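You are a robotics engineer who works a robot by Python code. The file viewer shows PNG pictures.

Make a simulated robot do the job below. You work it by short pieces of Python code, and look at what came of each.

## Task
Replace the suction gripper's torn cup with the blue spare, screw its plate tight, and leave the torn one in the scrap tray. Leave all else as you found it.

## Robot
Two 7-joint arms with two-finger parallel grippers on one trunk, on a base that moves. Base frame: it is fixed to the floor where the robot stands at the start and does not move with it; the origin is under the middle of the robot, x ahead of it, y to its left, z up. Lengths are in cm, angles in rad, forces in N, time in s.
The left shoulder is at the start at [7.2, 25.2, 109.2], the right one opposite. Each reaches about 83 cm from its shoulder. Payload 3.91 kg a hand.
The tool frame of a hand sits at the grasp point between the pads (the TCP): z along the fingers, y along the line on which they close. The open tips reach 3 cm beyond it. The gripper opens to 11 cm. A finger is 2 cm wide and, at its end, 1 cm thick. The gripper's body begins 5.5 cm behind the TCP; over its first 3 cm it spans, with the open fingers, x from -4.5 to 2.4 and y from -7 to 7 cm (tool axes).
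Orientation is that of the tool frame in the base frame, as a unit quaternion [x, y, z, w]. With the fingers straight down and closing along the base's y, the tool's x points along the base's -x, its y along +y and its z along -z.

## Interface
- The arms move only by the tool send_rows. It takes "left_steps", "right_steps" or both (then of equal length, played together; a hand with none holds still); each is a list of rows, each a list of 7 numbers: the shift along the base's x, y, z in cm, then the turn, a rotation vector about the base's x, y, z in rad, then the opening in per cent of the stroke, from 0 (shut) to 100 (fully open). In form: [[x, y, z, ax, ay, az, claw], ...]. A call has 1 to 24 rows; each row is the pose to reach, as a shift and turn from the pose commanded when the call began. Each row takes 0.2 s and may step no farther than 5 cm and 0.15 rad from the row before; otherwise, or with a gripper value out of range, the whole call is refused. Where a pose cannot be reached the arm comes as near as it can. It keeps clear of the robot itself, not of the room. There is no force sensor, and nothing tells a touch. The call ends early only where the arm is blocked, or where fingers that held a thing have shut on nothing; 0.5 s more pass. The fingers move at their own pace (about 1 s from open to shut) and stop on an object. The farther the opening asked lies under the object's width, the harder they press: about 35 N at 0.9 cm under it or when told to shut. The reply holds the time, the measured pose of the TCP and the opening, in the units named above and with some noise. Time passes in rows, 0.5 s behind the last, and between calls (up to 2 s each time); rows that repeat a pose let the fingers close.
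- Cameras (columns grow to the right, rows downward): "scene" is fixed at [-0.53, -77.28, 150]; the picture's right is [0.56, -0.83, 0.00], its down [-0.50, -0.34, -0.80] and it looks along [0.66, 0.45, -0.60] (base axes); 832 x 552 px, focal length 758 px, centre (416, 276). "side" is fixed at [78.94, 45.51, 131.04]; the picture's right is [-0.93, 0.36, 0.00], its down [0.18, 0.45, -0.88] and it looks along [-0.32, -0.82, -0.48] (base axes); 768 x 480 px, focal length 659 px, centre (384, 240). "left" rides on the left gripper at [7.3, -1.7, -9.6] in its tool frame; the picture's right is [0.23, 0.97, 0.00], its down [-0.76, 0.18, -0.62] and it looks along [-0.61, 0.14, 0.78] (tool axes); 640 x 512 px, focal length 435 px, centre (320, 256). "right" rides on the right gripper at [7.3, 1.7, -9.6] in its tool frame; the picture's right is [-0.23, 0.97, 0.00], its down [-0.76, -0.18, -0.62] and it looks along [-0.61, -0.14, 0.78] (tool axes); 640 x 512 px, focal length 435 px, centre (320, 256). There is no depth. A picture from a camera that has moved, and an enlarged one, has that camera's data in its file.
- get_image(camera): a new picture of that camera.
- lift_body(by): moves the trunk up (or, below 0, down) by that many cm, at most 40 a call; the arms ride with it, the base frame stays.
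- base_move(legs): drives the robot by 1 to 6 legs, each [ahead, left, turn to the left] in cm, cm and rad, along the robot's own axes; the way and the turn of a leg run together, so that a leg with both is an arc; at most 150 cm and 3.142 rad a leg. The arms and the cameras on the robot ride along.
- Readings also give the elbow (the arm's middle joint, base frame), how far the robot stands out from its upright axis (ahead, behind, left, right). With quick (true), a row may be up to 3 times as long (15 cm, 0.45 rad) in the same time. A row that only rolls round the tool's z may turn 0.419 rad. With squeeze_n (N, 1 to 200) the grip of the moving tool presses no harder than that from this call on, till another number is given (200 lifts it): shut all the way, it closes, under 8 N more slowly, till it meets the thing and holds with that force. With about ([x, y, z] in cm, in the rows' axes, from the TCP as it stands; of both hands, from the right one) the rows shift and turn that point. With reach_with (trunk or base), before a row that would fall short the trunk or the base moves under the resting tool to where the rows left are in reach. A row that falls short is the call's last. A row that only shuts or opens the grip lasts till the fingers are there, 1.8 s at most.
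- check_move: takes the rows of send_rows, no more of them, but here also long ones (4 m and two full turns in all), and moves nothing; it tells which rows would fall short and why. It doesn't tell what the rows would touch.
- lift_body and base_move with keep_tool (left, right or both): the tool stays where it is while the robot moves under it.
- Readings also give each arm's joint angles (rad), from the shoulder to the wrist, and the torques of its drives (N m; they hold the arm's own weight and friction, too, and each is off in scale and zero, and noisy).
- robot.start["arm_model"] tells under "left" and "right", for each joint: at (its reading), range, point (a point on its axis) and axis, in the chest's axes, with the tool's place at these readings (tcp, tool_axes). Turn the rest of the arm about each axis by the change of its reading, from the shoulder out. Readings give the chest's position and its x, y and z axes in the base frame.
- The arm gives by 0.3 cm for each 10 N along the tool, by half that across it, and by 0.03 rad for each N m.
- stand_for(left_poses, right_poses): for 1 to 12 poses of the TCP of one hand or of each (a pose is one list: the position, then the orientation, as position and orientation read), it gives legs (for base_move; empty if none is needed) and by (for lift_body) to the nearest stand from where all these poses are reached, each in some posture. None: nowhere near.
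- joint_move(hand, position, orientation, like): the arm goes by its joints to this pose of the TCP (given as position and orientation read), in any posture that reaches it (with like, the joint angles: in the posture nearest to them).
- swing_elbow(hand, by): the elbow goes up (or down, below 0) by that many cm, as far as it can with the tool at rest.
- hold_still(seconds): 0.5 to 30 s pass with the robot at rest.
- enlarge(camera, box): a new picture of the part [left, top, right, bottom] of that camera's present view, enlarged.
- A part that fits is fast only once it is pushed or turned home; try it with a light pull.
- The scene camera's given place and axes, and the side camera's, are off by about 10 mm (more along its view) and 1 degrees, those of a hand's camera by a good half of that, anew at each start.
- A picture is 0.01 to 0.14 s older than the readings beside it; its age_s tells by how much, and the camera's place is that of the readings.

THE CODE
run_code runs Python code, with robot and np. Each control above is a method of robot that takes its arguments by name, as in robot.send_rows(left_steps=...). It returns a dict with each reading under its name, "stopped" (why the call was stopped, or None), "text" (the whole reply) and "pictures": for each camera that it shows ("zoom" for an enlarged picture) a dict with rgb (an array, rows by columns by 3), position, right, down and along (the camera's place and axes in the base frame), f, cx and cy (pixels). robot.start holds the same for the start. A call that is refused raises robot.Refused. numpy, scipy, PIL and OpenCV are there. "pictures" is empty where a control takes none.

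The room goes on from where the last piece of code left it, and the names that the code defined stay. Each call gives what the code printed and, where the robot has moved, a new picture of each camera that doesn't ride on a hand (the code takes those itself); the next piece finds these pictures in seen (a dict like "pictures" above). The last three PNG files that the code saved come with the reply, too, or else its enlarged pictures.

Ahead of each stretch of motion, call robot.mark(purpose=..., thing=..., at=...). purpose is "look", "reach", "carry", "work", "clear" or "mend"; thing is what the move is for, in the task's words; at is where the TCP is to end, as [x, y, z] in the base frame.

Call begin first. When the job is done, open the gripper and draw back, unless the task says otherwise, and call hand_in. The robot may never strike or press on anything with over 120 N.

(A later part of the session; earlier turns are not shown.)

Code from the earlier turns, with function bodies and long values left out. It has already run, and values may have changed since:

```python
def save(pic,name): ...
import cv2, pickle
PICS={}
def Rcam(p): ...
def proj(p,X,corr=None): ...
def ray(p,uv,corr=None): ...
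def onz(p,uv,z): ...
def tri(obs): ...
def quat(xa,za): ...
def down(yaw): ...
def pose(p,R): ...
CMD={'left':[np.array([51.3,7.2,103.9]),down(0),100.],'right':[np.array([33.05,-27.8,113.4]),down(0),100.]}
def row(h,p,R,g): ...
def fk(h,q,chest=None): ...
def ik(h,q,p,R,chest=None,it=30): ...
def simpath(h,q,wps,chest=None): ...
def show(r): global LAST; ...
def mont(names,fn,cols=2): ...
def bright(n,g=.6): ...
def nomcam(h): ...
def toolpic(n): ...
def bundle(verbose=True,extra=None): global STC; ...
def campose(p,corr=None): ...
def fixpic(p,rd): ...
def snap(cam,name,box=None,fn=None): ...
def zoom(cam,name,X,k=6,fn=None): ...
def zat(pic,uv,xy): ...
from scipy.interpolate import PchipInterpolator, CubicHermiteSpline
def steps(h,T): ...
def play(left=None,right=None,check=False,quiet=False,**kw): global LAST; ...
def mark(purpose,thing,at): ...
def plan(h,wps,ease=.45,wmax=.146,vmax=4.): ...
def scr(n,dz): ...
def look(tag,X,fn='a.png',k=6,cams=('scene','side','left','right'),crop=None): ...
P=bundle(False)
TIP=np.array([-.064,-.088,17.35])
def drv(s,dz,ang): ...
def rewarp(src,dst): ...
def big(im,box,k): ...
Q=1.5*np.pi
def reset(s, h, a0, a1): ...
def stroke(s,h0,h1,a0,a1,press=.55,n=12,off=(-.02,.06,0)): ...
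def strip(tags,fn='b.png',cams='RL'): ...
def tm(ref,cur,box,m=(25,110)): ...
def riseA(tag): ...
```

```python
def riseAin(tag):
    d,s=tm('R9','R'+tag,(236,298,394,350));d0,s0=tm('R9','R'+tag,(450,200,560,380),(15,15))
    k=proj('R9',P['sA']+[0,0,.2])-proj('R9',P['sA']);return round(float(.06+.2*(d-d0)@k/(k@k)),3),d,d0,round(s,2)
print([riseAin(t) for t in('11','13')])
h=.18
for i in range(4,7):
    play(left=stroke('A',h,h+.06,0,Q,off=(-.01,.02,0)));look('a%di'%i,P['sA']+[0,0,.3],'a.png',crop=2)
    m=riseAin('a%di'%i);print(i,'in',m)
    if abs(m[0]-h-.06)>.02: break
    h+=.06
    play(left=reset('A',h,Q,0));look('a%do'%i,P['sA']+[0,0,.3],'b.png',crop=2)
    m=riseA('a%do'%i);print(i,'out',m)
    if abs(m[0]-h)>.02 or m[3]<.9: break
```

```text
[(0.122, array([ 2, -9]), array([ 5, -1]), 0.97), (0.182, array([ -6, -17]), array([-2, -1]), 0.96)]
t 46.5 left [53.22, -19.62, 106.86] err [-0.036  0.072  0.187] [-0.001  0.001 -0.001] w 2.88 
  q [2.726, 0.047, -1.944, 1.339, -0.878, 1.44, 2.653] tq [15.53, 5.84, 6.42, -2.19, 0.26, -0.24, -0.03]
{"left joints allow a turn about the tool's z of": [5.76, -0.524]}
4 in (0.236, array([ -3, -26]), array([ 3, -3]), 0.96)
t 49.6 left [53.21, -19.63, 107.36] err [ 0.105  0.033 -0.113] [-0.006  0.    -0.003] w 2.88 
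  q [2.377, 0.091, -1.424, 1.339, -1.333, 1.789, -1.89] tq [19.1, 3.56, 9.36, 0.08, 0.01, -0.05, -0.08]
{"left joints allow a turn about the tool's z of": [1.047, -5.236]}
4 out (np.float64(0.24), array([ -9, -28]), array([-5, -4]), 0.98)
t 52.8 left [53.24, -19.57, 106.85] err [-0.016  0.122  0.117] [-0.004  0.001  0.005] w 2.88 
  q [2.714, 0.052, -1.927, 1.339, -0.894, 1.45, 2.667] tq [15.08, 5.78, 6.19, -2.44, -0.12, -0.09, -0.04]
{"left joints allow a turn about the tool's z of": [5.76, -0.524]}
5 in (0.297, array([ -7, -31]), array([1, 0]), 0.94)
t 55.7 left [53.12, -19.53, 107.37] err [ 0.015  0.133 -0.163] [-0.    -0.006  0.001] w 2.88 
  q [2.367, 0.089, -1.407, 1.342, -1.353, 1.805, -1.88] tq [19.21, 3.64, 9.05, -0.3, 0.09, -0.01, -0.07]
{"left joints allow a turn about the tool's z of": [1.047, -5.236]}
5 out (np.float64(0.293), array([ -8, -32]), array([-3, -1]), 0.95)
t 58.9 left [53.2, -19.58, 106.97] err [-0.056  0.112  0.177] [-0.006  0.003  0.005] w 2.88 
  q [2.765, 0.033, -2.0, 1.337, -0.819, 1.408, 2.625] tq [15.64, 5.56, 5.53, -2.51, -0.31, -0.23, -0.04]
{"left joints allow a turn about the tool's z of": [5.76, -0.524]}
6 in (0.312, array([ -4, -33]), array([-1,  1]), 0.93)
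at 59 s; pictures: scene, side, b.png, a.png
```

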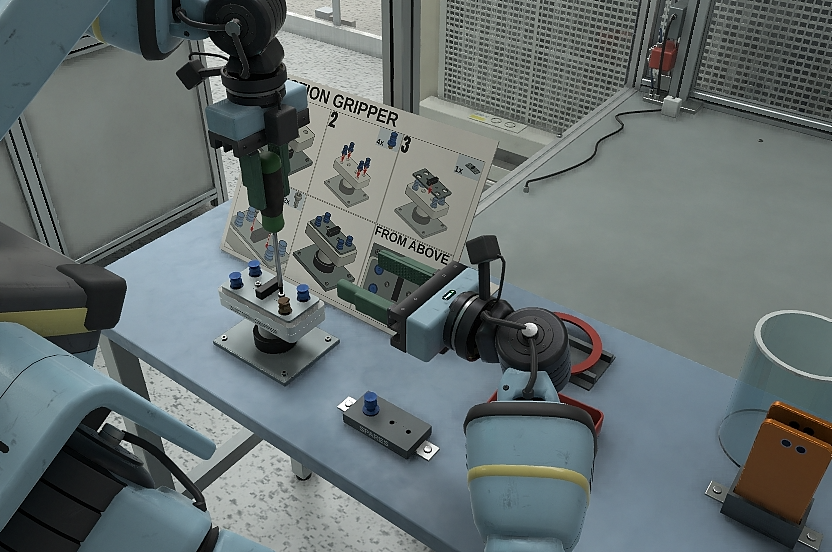

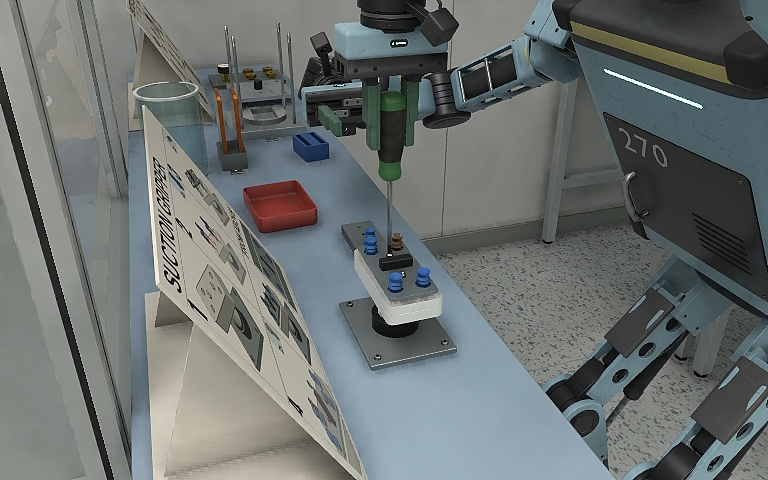

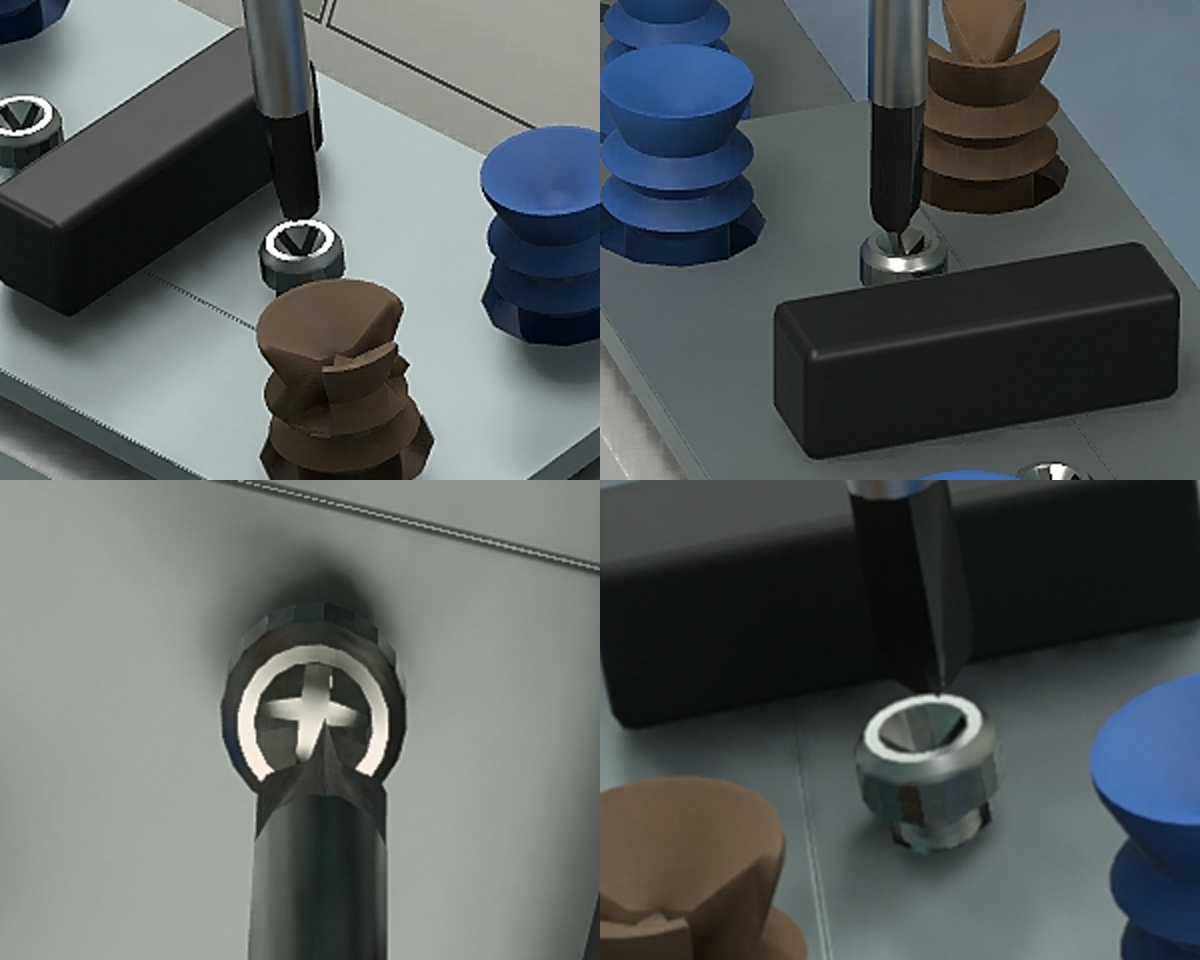

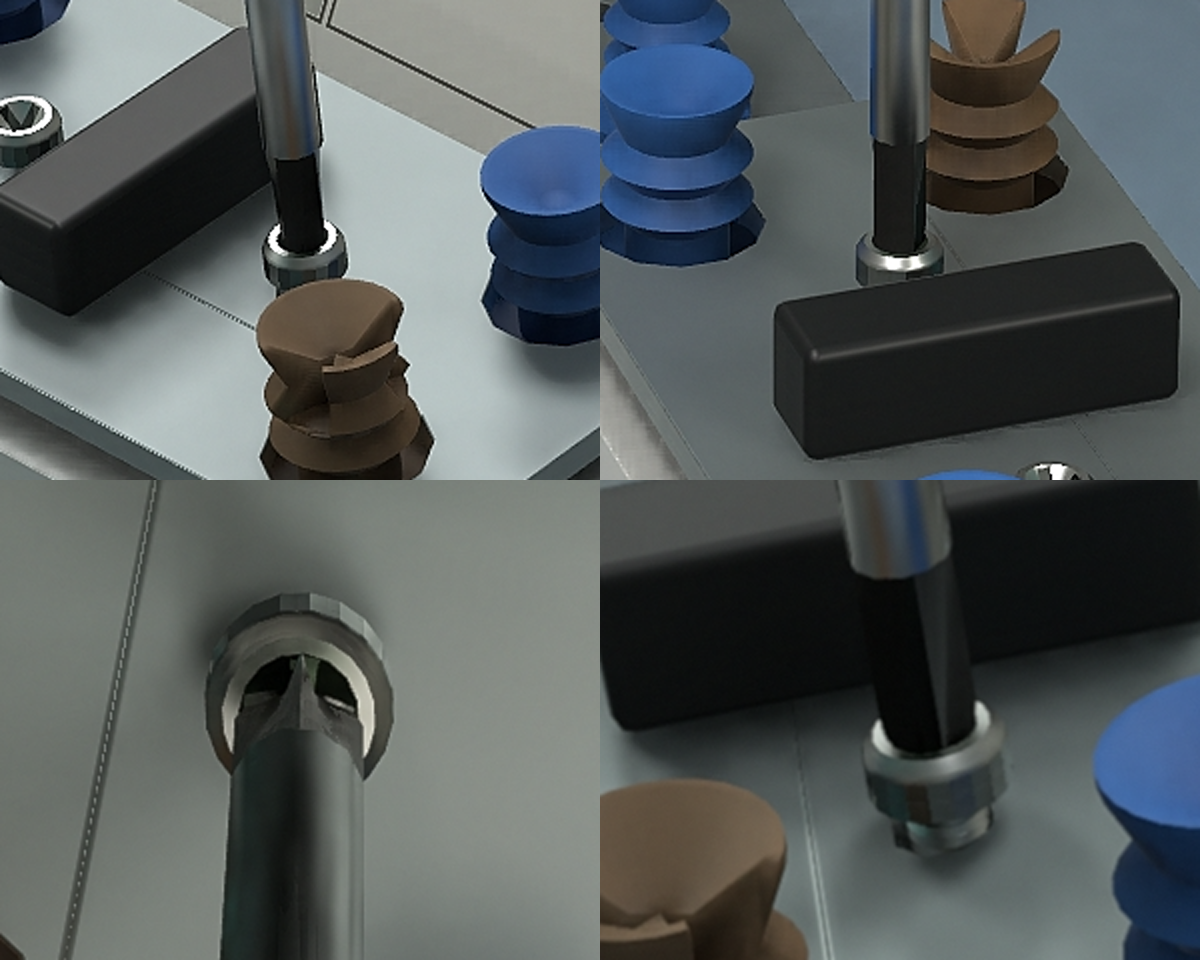

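```python
mark('clear','first screw',drv('A',.8,Q)[0])
play(left=[drv('A',z,Q) for z in(.1,.45,.8)]);look('20',P['sA']+[0,0,.5],'a.png',crop=2)
```

```text
t 59.8 left [53.29, -19.76, 107.72] err [ 0.034 -0.068 -0.063] [-0.003  0.     0.002] w 2.88 
  q [2.772, 0.031, -1.993, 1.325, -0.815, 1.426, 2.62] tq [17.56, 6.08, 7.39, -3.74, 0.16, 0.01, -0.12]
{"left joints allow a turn about the tool's z of": [5.76, -0.524]}
at 60 s; pictures: scene, side, a.png
```

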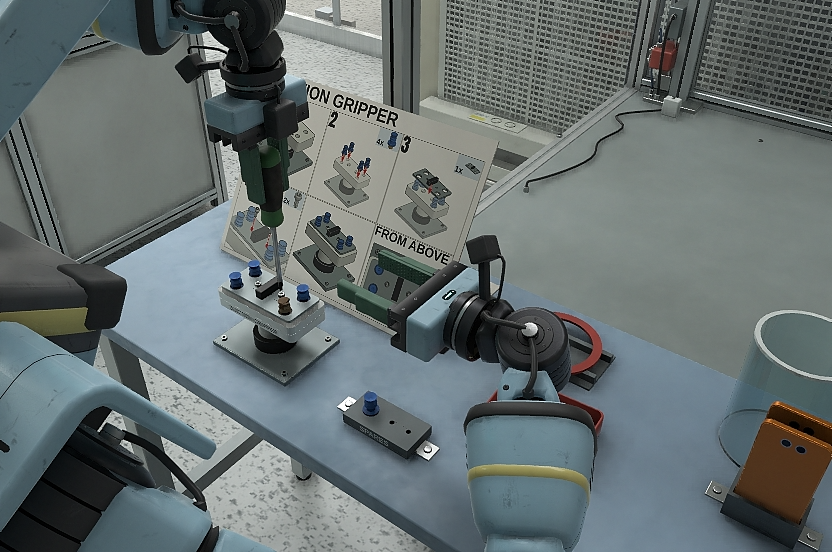

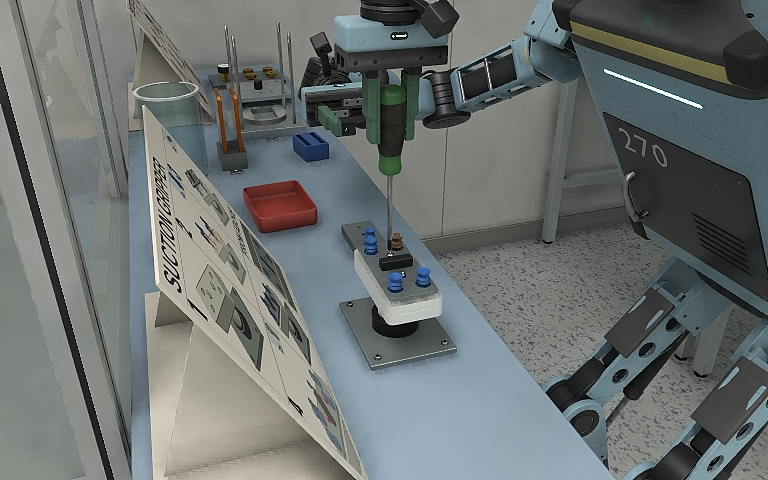

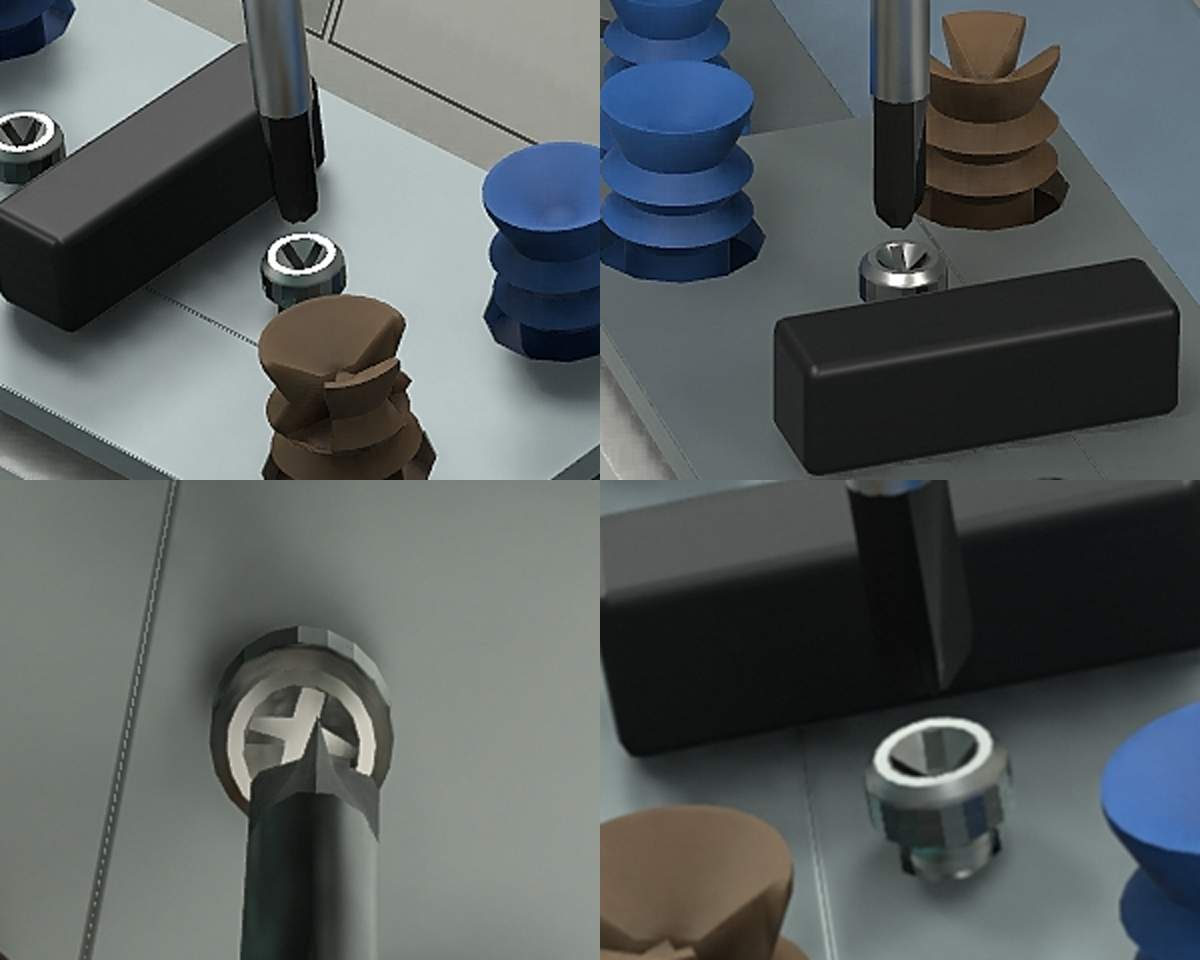

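```python
def hop(s0,z0,a0,s1,z1,a1,n=12,top=1.7):
    T=[]
    for i in range(1,n+1):
        t=i/n;u=np.clip((t-.1)/.72,0,1);u=u*u*(3-2*u);a=a0+(a1-a0)*t
        z=PchipInterpolator([0,.3,.62,1],[z0,top,top,z1])(t)
        p0,R,g=drv(s0,z,a);p1,_,_=drv(s1,z,a);T.append((p0+(p1-p0)*u,R,g))
    return T
mark('carry','screwdriver to the second screw',drv('B',.25,0)[0])
play(left=hop('A',.8,Q,'B',.25,0));look('21',P['sB']+[0,0,.3],'a.png',crop=2)
```

```text
Traceback (most recent call last):
  File "code35", line 10, in <module>
    play(left=hop('A',.8,Q,'B',.25,0));look('21',P['sB']+[0,0,.3],'a.png',crop=2)
    ~~~~^^^^^^^^^^^^^^^^^^^^^^^^^^^^^^
  File "code19", line 29, in play
    r=robot.send_rows(**{h+'_steps':[row(h,*x) for x in T[h][a:a+m]] for h in T},**kw);LAST=r
Refused: row 1 steps farther than a row can; nothing moved
at 60 s; pictures: scene, side
```

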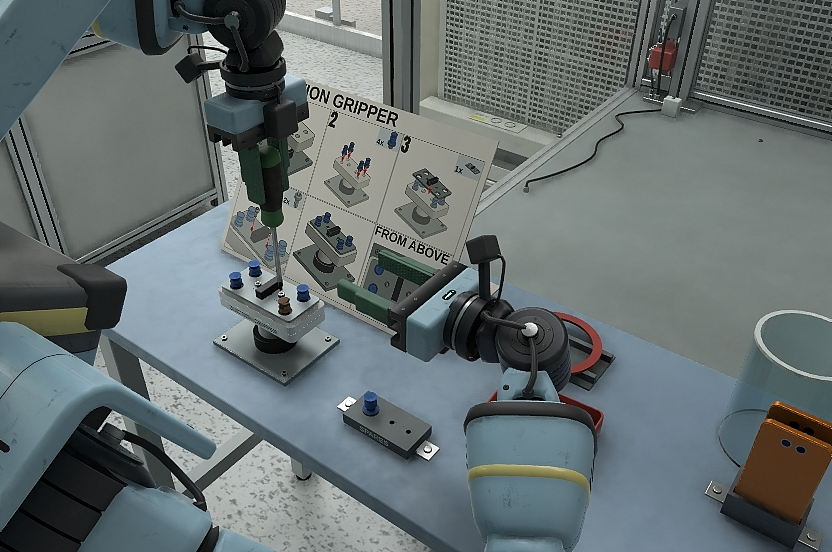

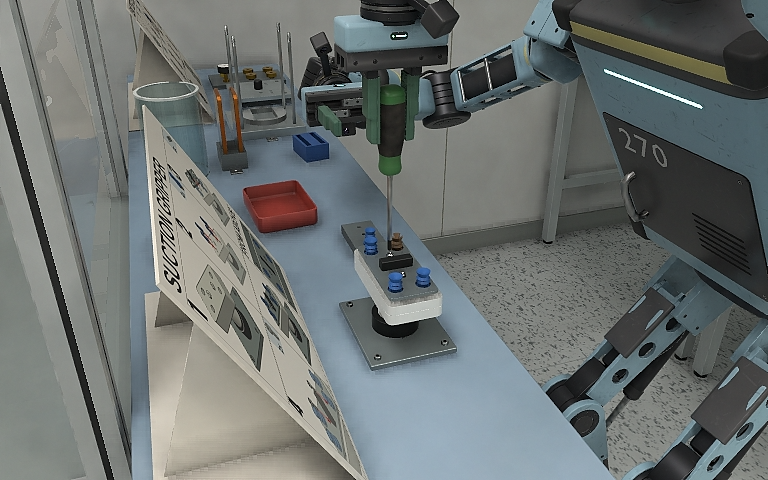

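```python
play(left=hop('A',.8,Q,'B',.3,0,n=13),quick=True);look('21',P['sB']+[0,0,.3],'a.png',crop=2)
```

```text
t 62.7 left [53.27, -15.1, 107.18] err [-0.007  0.167 -0.089] [-0.002 -0.004  0.001] w 2.88 
  q [2.372, 0.215, -1.424, 1.45, -1.326, 1.798, -1.899] tq [18.84, 3.04, 9.25, -0.43, 0.12, -0.01, -0.1]
{"left joints allow a turn about the tool's z of": [1.047, -5.236]}
at 63 s; pictures: scene, side, a.png
```

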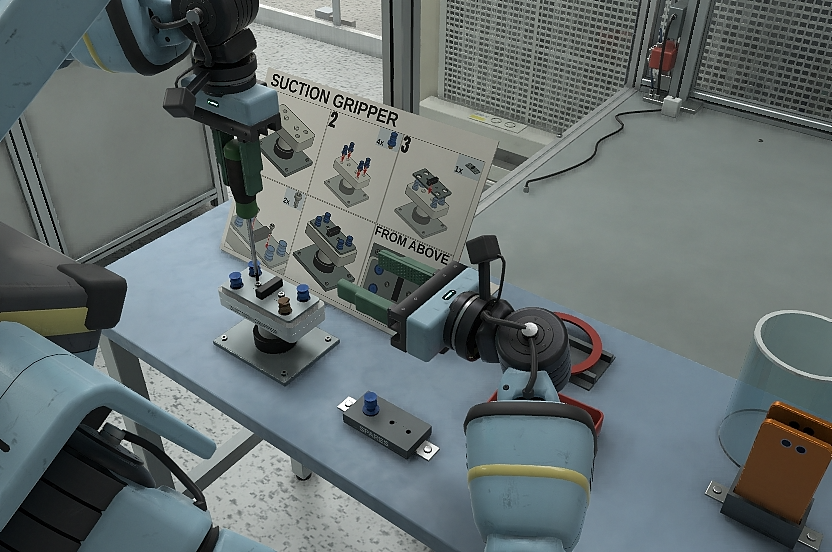

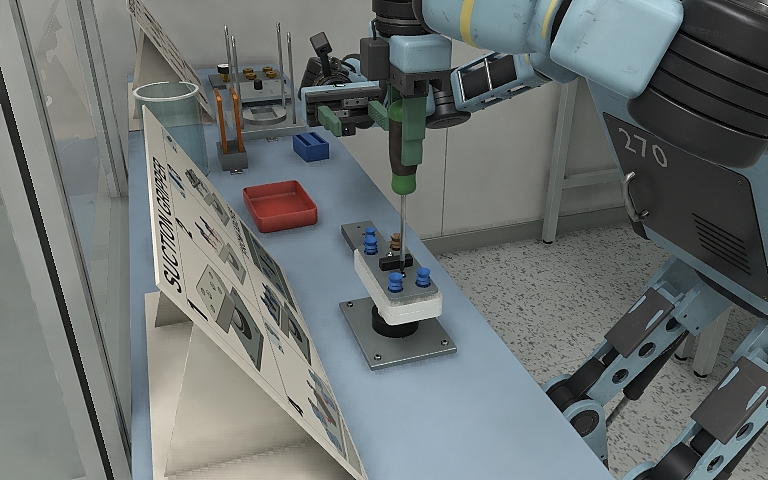

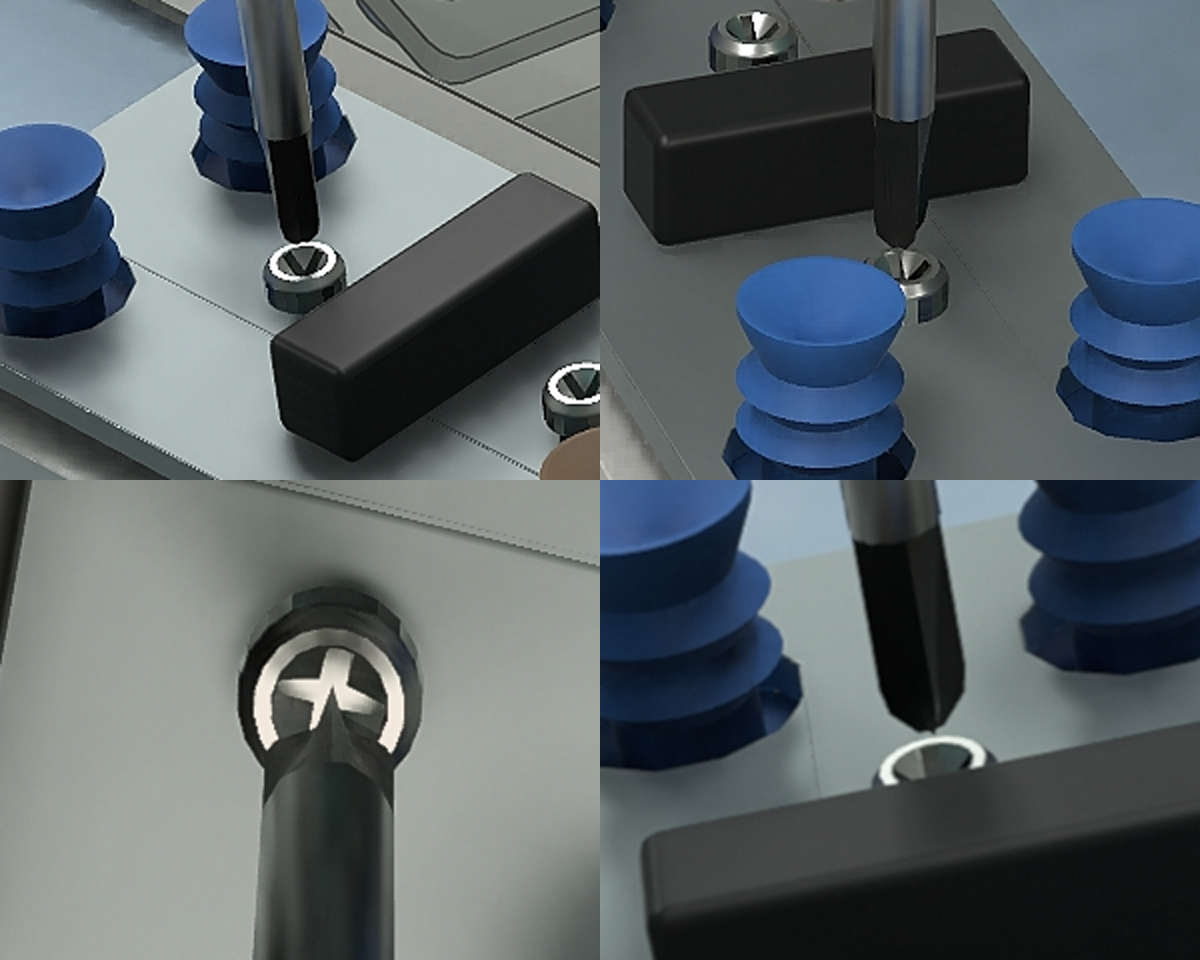

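```python
mark('work','second screw',drv('B',-.6,0)[0])
angs=np.r_[.13,.3,.55,np.linspace(.55,Q,12)[1:]]
T=[drv('B',z,0) for z in(0,-.35,-.65)]+[drv('B',z,a) for z,a in zip(np.linspace(-.65,-.47,len(angs)),angs)]
play(left=T);look('b1i',P['sB']+[0,0,.3],'a.png',crop=2)
play(left=reset('B',.08,Q,0));look('b1o',P['sB']+[0,0,.3],'b.png',crop=2)
def riseS(ref,tag,box,X,h0,c='S'):
    d,s=tm(c+ref,c+tag,box,(12,45));k=proj(c+ref,X+[0,0,.2])-proj(c+ref,X);return round(float(h0+.2*d@k/(k@k)),3),d,round(s,2)
print(riseS('21','b1o',(258,262,332,296),P['sB'],0))
```

```text
t 66.6 left [53.48, -15.34, 106.72] err [ 0.052 -0.043  0.221] [-0.006 -0.003  0.002] w 2.88 
  q [2.754, 0.166, -1.977, 1.457, -0.892, 1.414, 2.634] tq [15.54, 4.45, 6.02, -2.38, -0.25, -0.28, -0.04]
{"left joints allow a turn about the tool's z of": [5.76, -0.524]}
t 69.6 left [53.32, -15.3, 107.27] err [ 0.043 -0.033 -0.029] [-0.    -0.002 -0.001] w 2.88 
  q [2.36, 0.213, -1.408, 1.45, -1.339, 1.812, -1.897] tq [18.36, 3.49, 9.54, 0.17, 0.05, -0.18, -0.01]
{"left joints allow a turn about the tool's z of": [1.047, -5.236]}
(0.057, array([-1, -4]), 0.86)
at 70 s; pictures: scene, side, a.png, b.png
```

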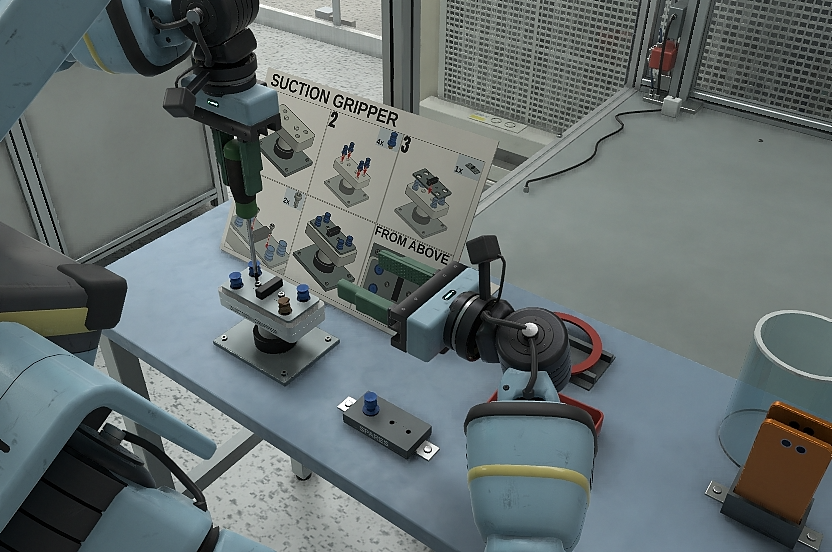

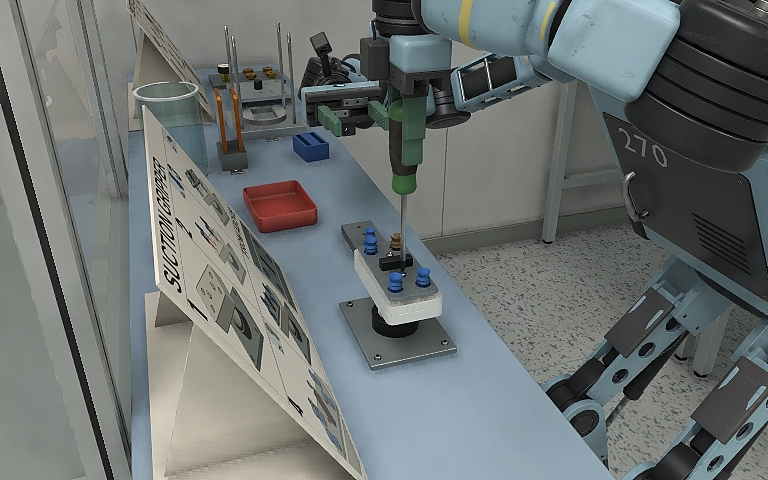

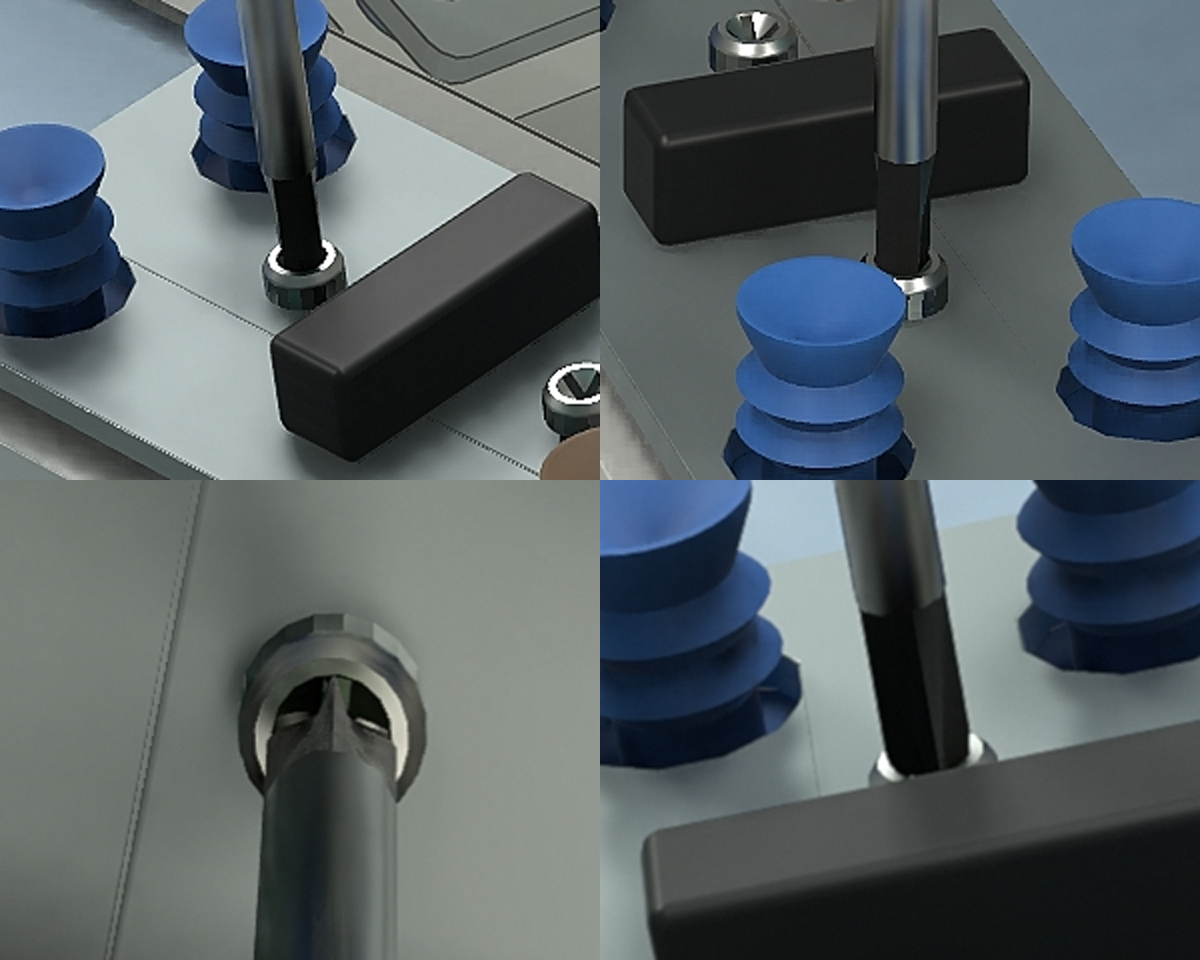

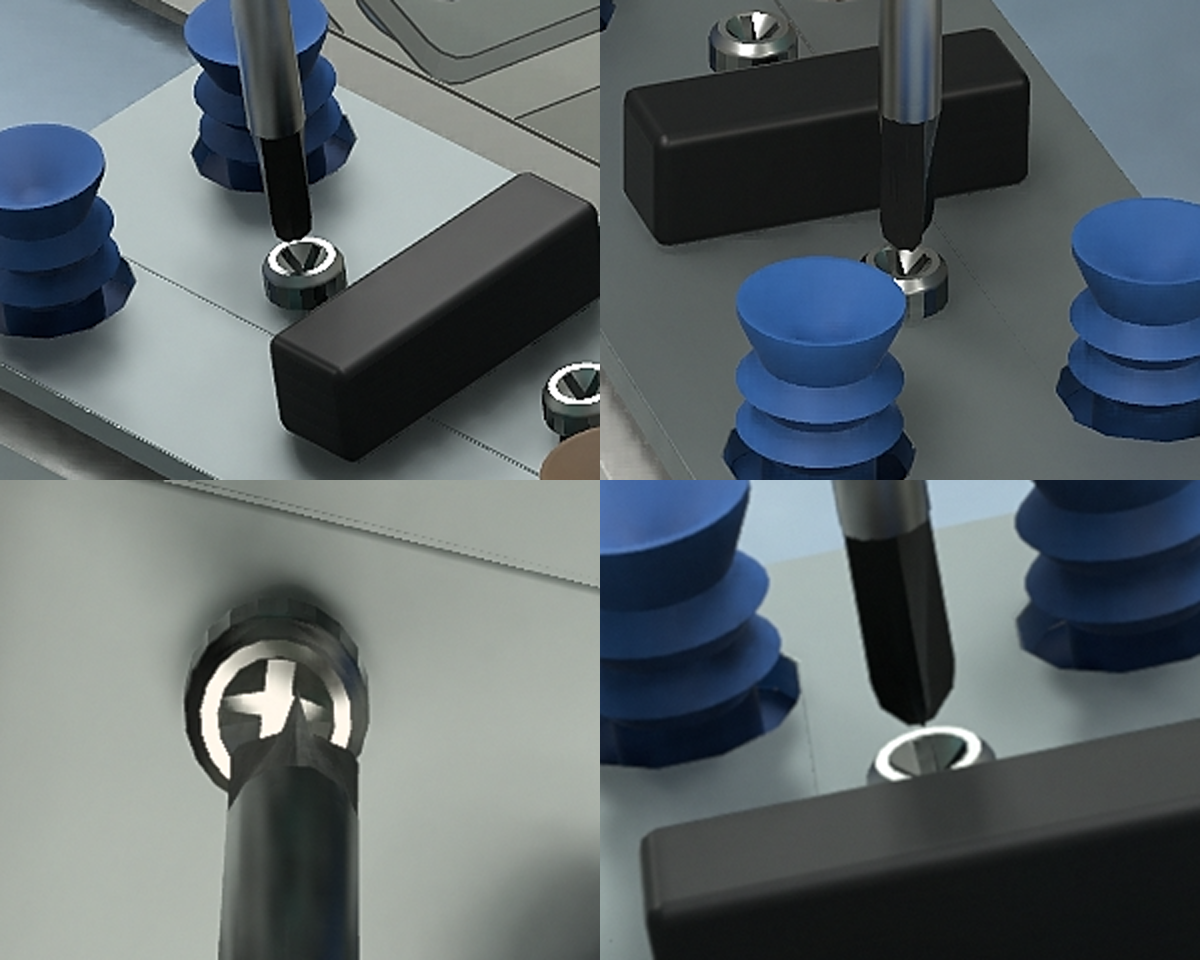

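```python
def headoff(tag,gap=.25,ref='L21',box=(238,105,425,225),ctr=(329,226)):
    g=lambda n:cv2.cvtColor(PICS[n]['rgb'],cv2.COLOR_RGB2GRAY).astype(np.float32)
    c=cv2.matchTemplate(g('L'+tag),g(ref)[box[1]:box[3],box[0]:box[2]],cv2.TM_CCOEFF_NORMED);_,s,_,(x,y)=cv2.minMaxLoc(c)
    X=onz(toolpic('L'+tag),(x-box[0]+ctr[0],y-box[1]+ctr[1]),TIP[2]+gap);d=CMD['left'][1].apply(X-TIP);d[2]=0;return d,round(s,2)
for t in('6','10','12','14','a5o','21','b1o'):print(t,headoff(t))
h=.06;tag='b1o'
for i in range(2,6):
    off,s=headoff(tag)
    if s<.6 or np.linalg.norm(off)>.2: print('check',off,s);break
    play(left=stroke('B',h,h+.06,0,Q,off=off*.6));look('b%di'%i,P['sB']+[0,0,.3],'a.png',crop=2)
    m=riseS('b1i','b%di'%i,(262,262,332,300),P['sB'],.06);print(i,'in',m)
    if abs(m[0]-h-.06)>.025: break
    h+=.06;tag='b%do'%i
    play(left=reset('B',h,Q,0) if i<5 else [drv('B',h+.1,Q)]+[drv('B',h+.25,a) for a in np.r_[Q-.14,np.linspace(Q-.14,np.pi/2,9)[1:]]]);look(tag,P['sB']+[0,0,.3],'b.png',crop=2)
```

```text
6 (array([-0.062,  0.123,  0.   ]), 0.83)
10 (array([-0.009,  0.088,  0.   ]), 0.82)
12 (array([-0.031,  0.01 ,  0.   ]), 0.88)
14 (array([-0.017,  0.012,  0.   ]), 0.89)
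a5o (array([-0.119, -0.04 ,  0.   ]), 0.83)
21 (array([-0.061,  0.02 ,  0.   ]), 1.0)
b1o (array([-0.018, -0.062,  0.   ]), 0.85)
t 73.0 left [53.37, -15.24, 106.65] err [-0.058  0.057  0.111] [-0.007  0.004  0.007] w 2.88 
  q [2.787, 0.148, -2.032, 1.449, -0.836, 1.386, 2.602] tq [14.67, 4.75, 6.14, -2.3, -0.13, -0.17, -0.02]
{"left joints allow a turn about the tool's z of": [5.76, -0.524]}
2 in (0.117, array([-1, -4]), 0.96)
t 76.0 left [53.19, -15.21, 107.26] err [-0.087  0.057 -0.079] [0.    0.    0.003] w 2.88 
  q [2.386, 0.216, -1.443, 1.449, -1.311, 1.785, -1.902] tq [18.49, 2.72, 9.25, -0.54, 0.11, -0.11, -0.13]
{"left joints allow a turn about the tool's z of": [1.047, -5.236]}
t 79.3 left [53.49, -15.19, 106.76] err [0.062 0.107 0.161] [-0.006  0.003  0.005] w 2.88 
  q [2.763, 0.162, -1.991, 1.449, -0.871, 1.41, 2.62] tq [14.28, 3.37, 5.98, -2.26, -0.22, -0.1, -0.03]
{"left joints allow a turn about the tool's z of": [5.76, -0.524]}
3 in (0.171, array([-1, -8]), 0.95)
t 82.4 left [53.27, -15.16, 107.39] err [-0.007  0.107 -0.009] [-0.004  0.     0.001] w 2.88 
  q [2.37, 0.215, -1.422, 1.449, -1.326, 1.798, -1.901] tq [19.18, 3.08, 9.12, -0.52, 0.04, -0.06, -0.03]
{"left joints allow a turn about the tool's z of": [1.047, -5.236]}
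t 85.5 left [53.34, -15.33, 106.95] err [-0.088 -0.033  0.291] [-0.006  0.    -0.001] w 2.88 
  q [2.798, 0.143, -2.042, 1.447, -0.824, 1.381, 2.588] tq [15.64, 4.39, 6.0, -2.58, -0.19, -0.24, -0.04]
{"left joints allow a turn about the tool's z of": [5.76, -0.524]}
4 in (0.242, array([ -2, -13]), 0.95)
t 88.6 left [53.4, -15.26, 107.31] err [ 0.123  0.007 -0.149] [-0.004 -0.002 -0.003] w 2.88 
  q [2.382, 0.218, -1.435, 1.45, -1.316, 1.789, -1.904] tq [18.47, 3.85, 9.46, -0.48, 0.17, -0.06, -0.07]
{"left joints allow a turn about the tool's z of": [1.047, -5.236]}
t 91.9 left [53.42, -15.17, 106.88] err [-0.008  0.127  0.161] [-0.003  0.     0.002] w 2.88 
  q [2.775, 0.154, -2.007, 1.445, -0.857, 1.403, 2.608] tq [14.96, 4.38, 5.45, -2.76, -0.41, -0.28, -0.02]
{"left joints allow a turn about the tool's z of": [5.76, -0.524]}
5 in (0.298, array([ -3, -17]), 0.95)
t 94.4 left [53.22, -15.28, 107.48] err [-0.028  0.138 -0.039] [-0.    -0.003 -0.001] w 2.88 
  q [2.471, 0.218, -1.553, 1.443, -1.225, 1.71, -0.358] tq [18.19, 4.18, 8.94, -0.79, 0.08, -0.21, -0.04]
{"left joints allow a turn about the tool's z of": [2.618, -3.665]}
at 94 s; pictures: scene, side, a.png, b.png
```

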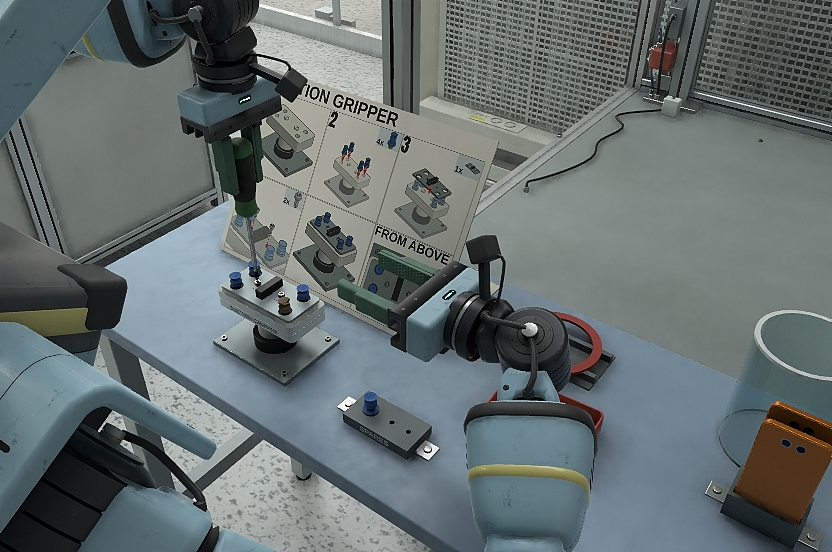

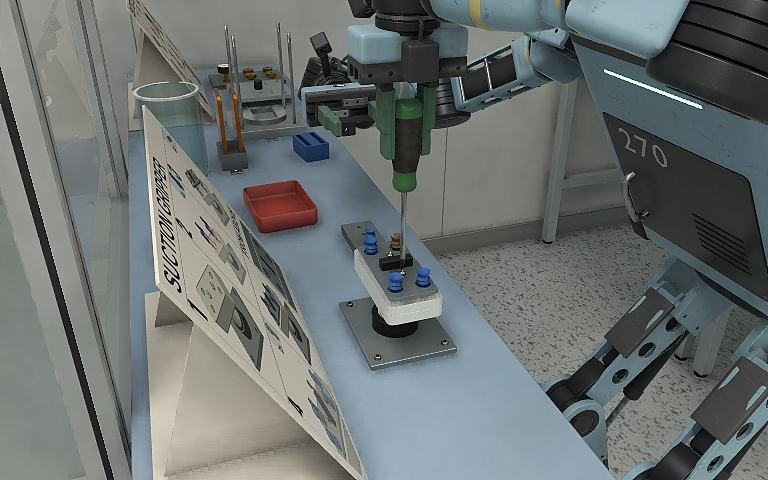

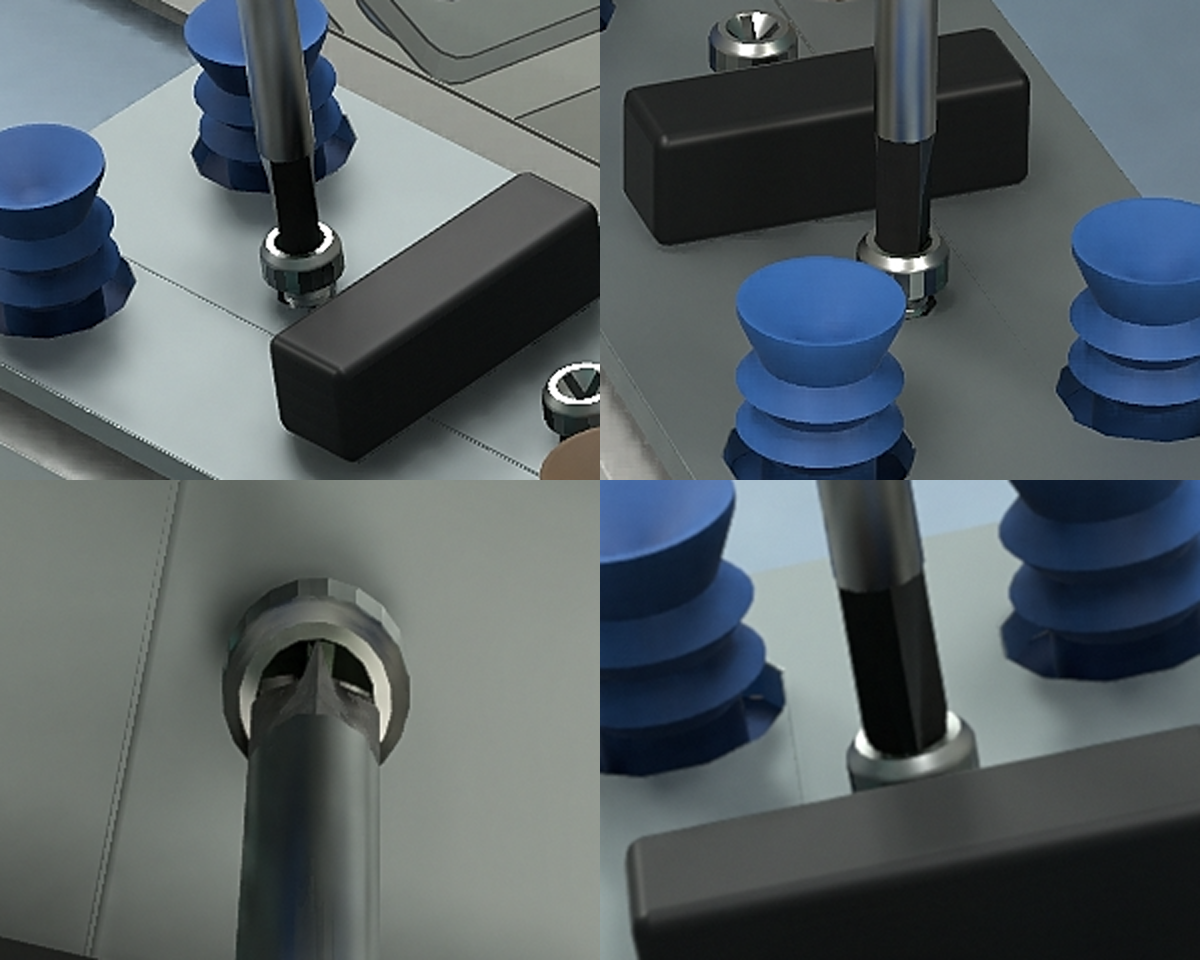

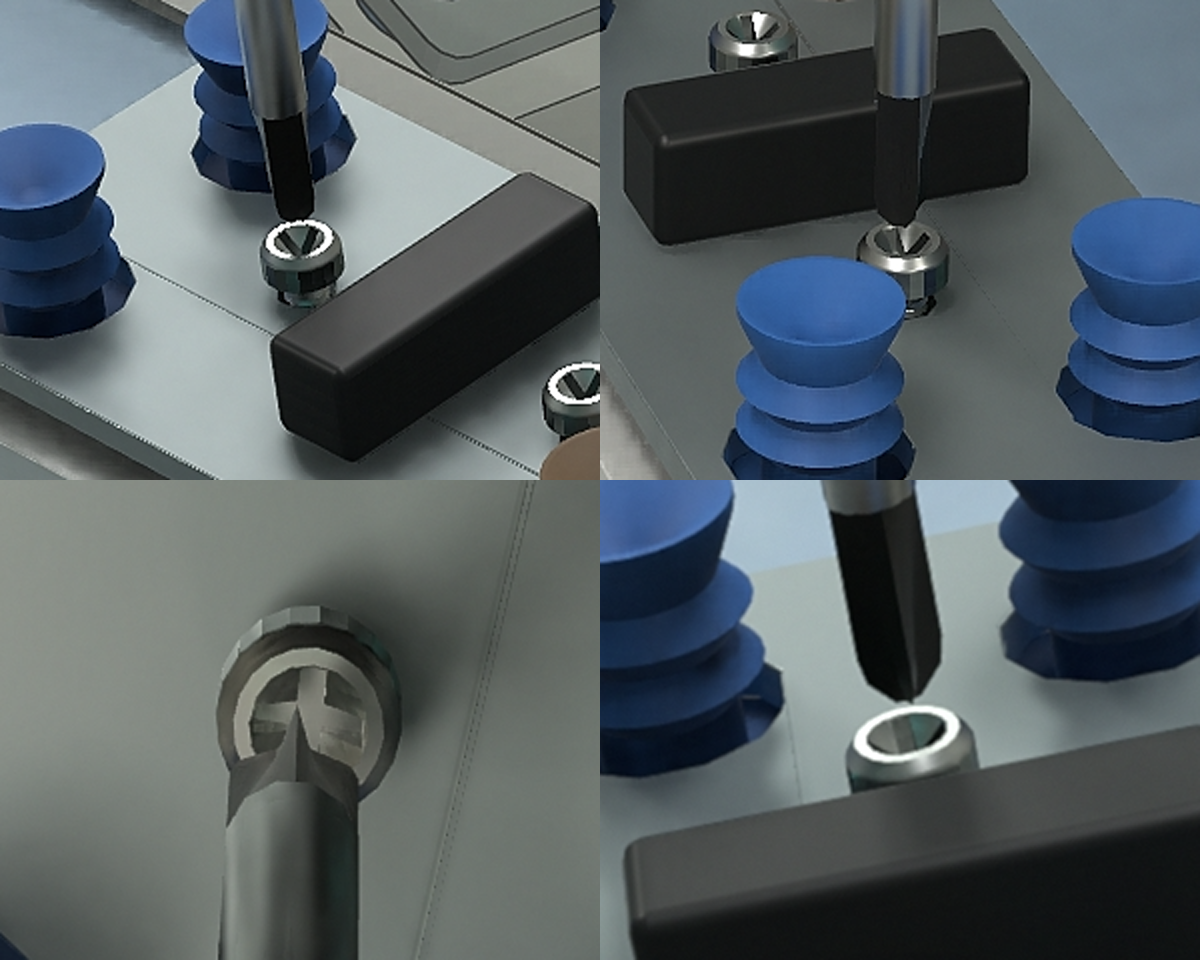

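```python
play(left=stroke('B',.3,.32,np.pi/2,Q,n=8,off=(-.04,-.02,0)));look('b6i',P['sB']+[0,0,.3],'a.png',crop=2)
print(riseS('b1i','b6i',(262,262,332,300),P['sB'],.06))
# geometry of plate, bar and cups
print('bar top', tri({'S21':(341,373),'D21':(393,29)}), tri({'S21':(527,172),'D21':(64,139)}))
ctr=(P['sA']+P['sB'])/2;print('ctr',ctr,P['c1'],P['c2'],P['c3'],P['c1']+P['c3']-P['c2'],P['sp'])
bl=tri({'S21':(281,425),'D21':(428,180)});print('bar foot',bl)
for n,uv in (('S21',(352,463)),('D21',(63,246)),('D21',(24,191))): print(onz(n,uv,bl[2]))
print('cup dia',np.linalg.norm(onz('L6a',(472,346),P['c2'][2])-onz('L6a',(547,346),P['c2'][2])),'hole',np.linalg.norm(onz('L1c',(333,455),bl[2])-onz('L1c',(541,467),bl[2])))
print('flange',np.linalg.norm(onz('R1a',(383,262),81.95)-onz('R1a',(469,262),81.95)),'park hole',np.linalg.norm(onz('R1a',(180,299),81.65)-onz('R1a',(206,299),81.65)))
```

```text
t 96.8 left [53.35, -15.21, 107.01] err [-0.078  0.087  0.271] [-0.006  0.    -0.003] w 2.88 
  q [2.752, 0.164, -1.972, 1.447, -0.888, 1.422, 2.627] tq [14.99, 4.15, 5.69, -2.01, -0.18, -0.1, -0.04]
{"left joints allow a turn about the tool's z of": [5.76, -0.524]}
(0.304, array([  1, -18]), 0.94)
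bar top [ 51.252 -17.966  90.503] [ 55.129 -17.101  90.494]
ctr [ 53.216 -17.54   89.627] [ 51.689 -12.994  90.924] [ 55.072 -13.111  90.916] [ 54.736 -22.094  90.929] [ 51.353 -21.978  90.936] [ 49.453 -36.899  84.065]
bar foot [ 51.266 -16.9    89.317]
[ 51.236 -18.011  89.317]
[ 55.151 -16.992  89.317]
[ 55.137 -18.12   89.317]
cup dia 1.6109079928702814 hole 1.8268592044379415
flange 2.1289288881273922 park hole 0.6590765462382671
at 97 s; pictures: scene, side, a.png
```

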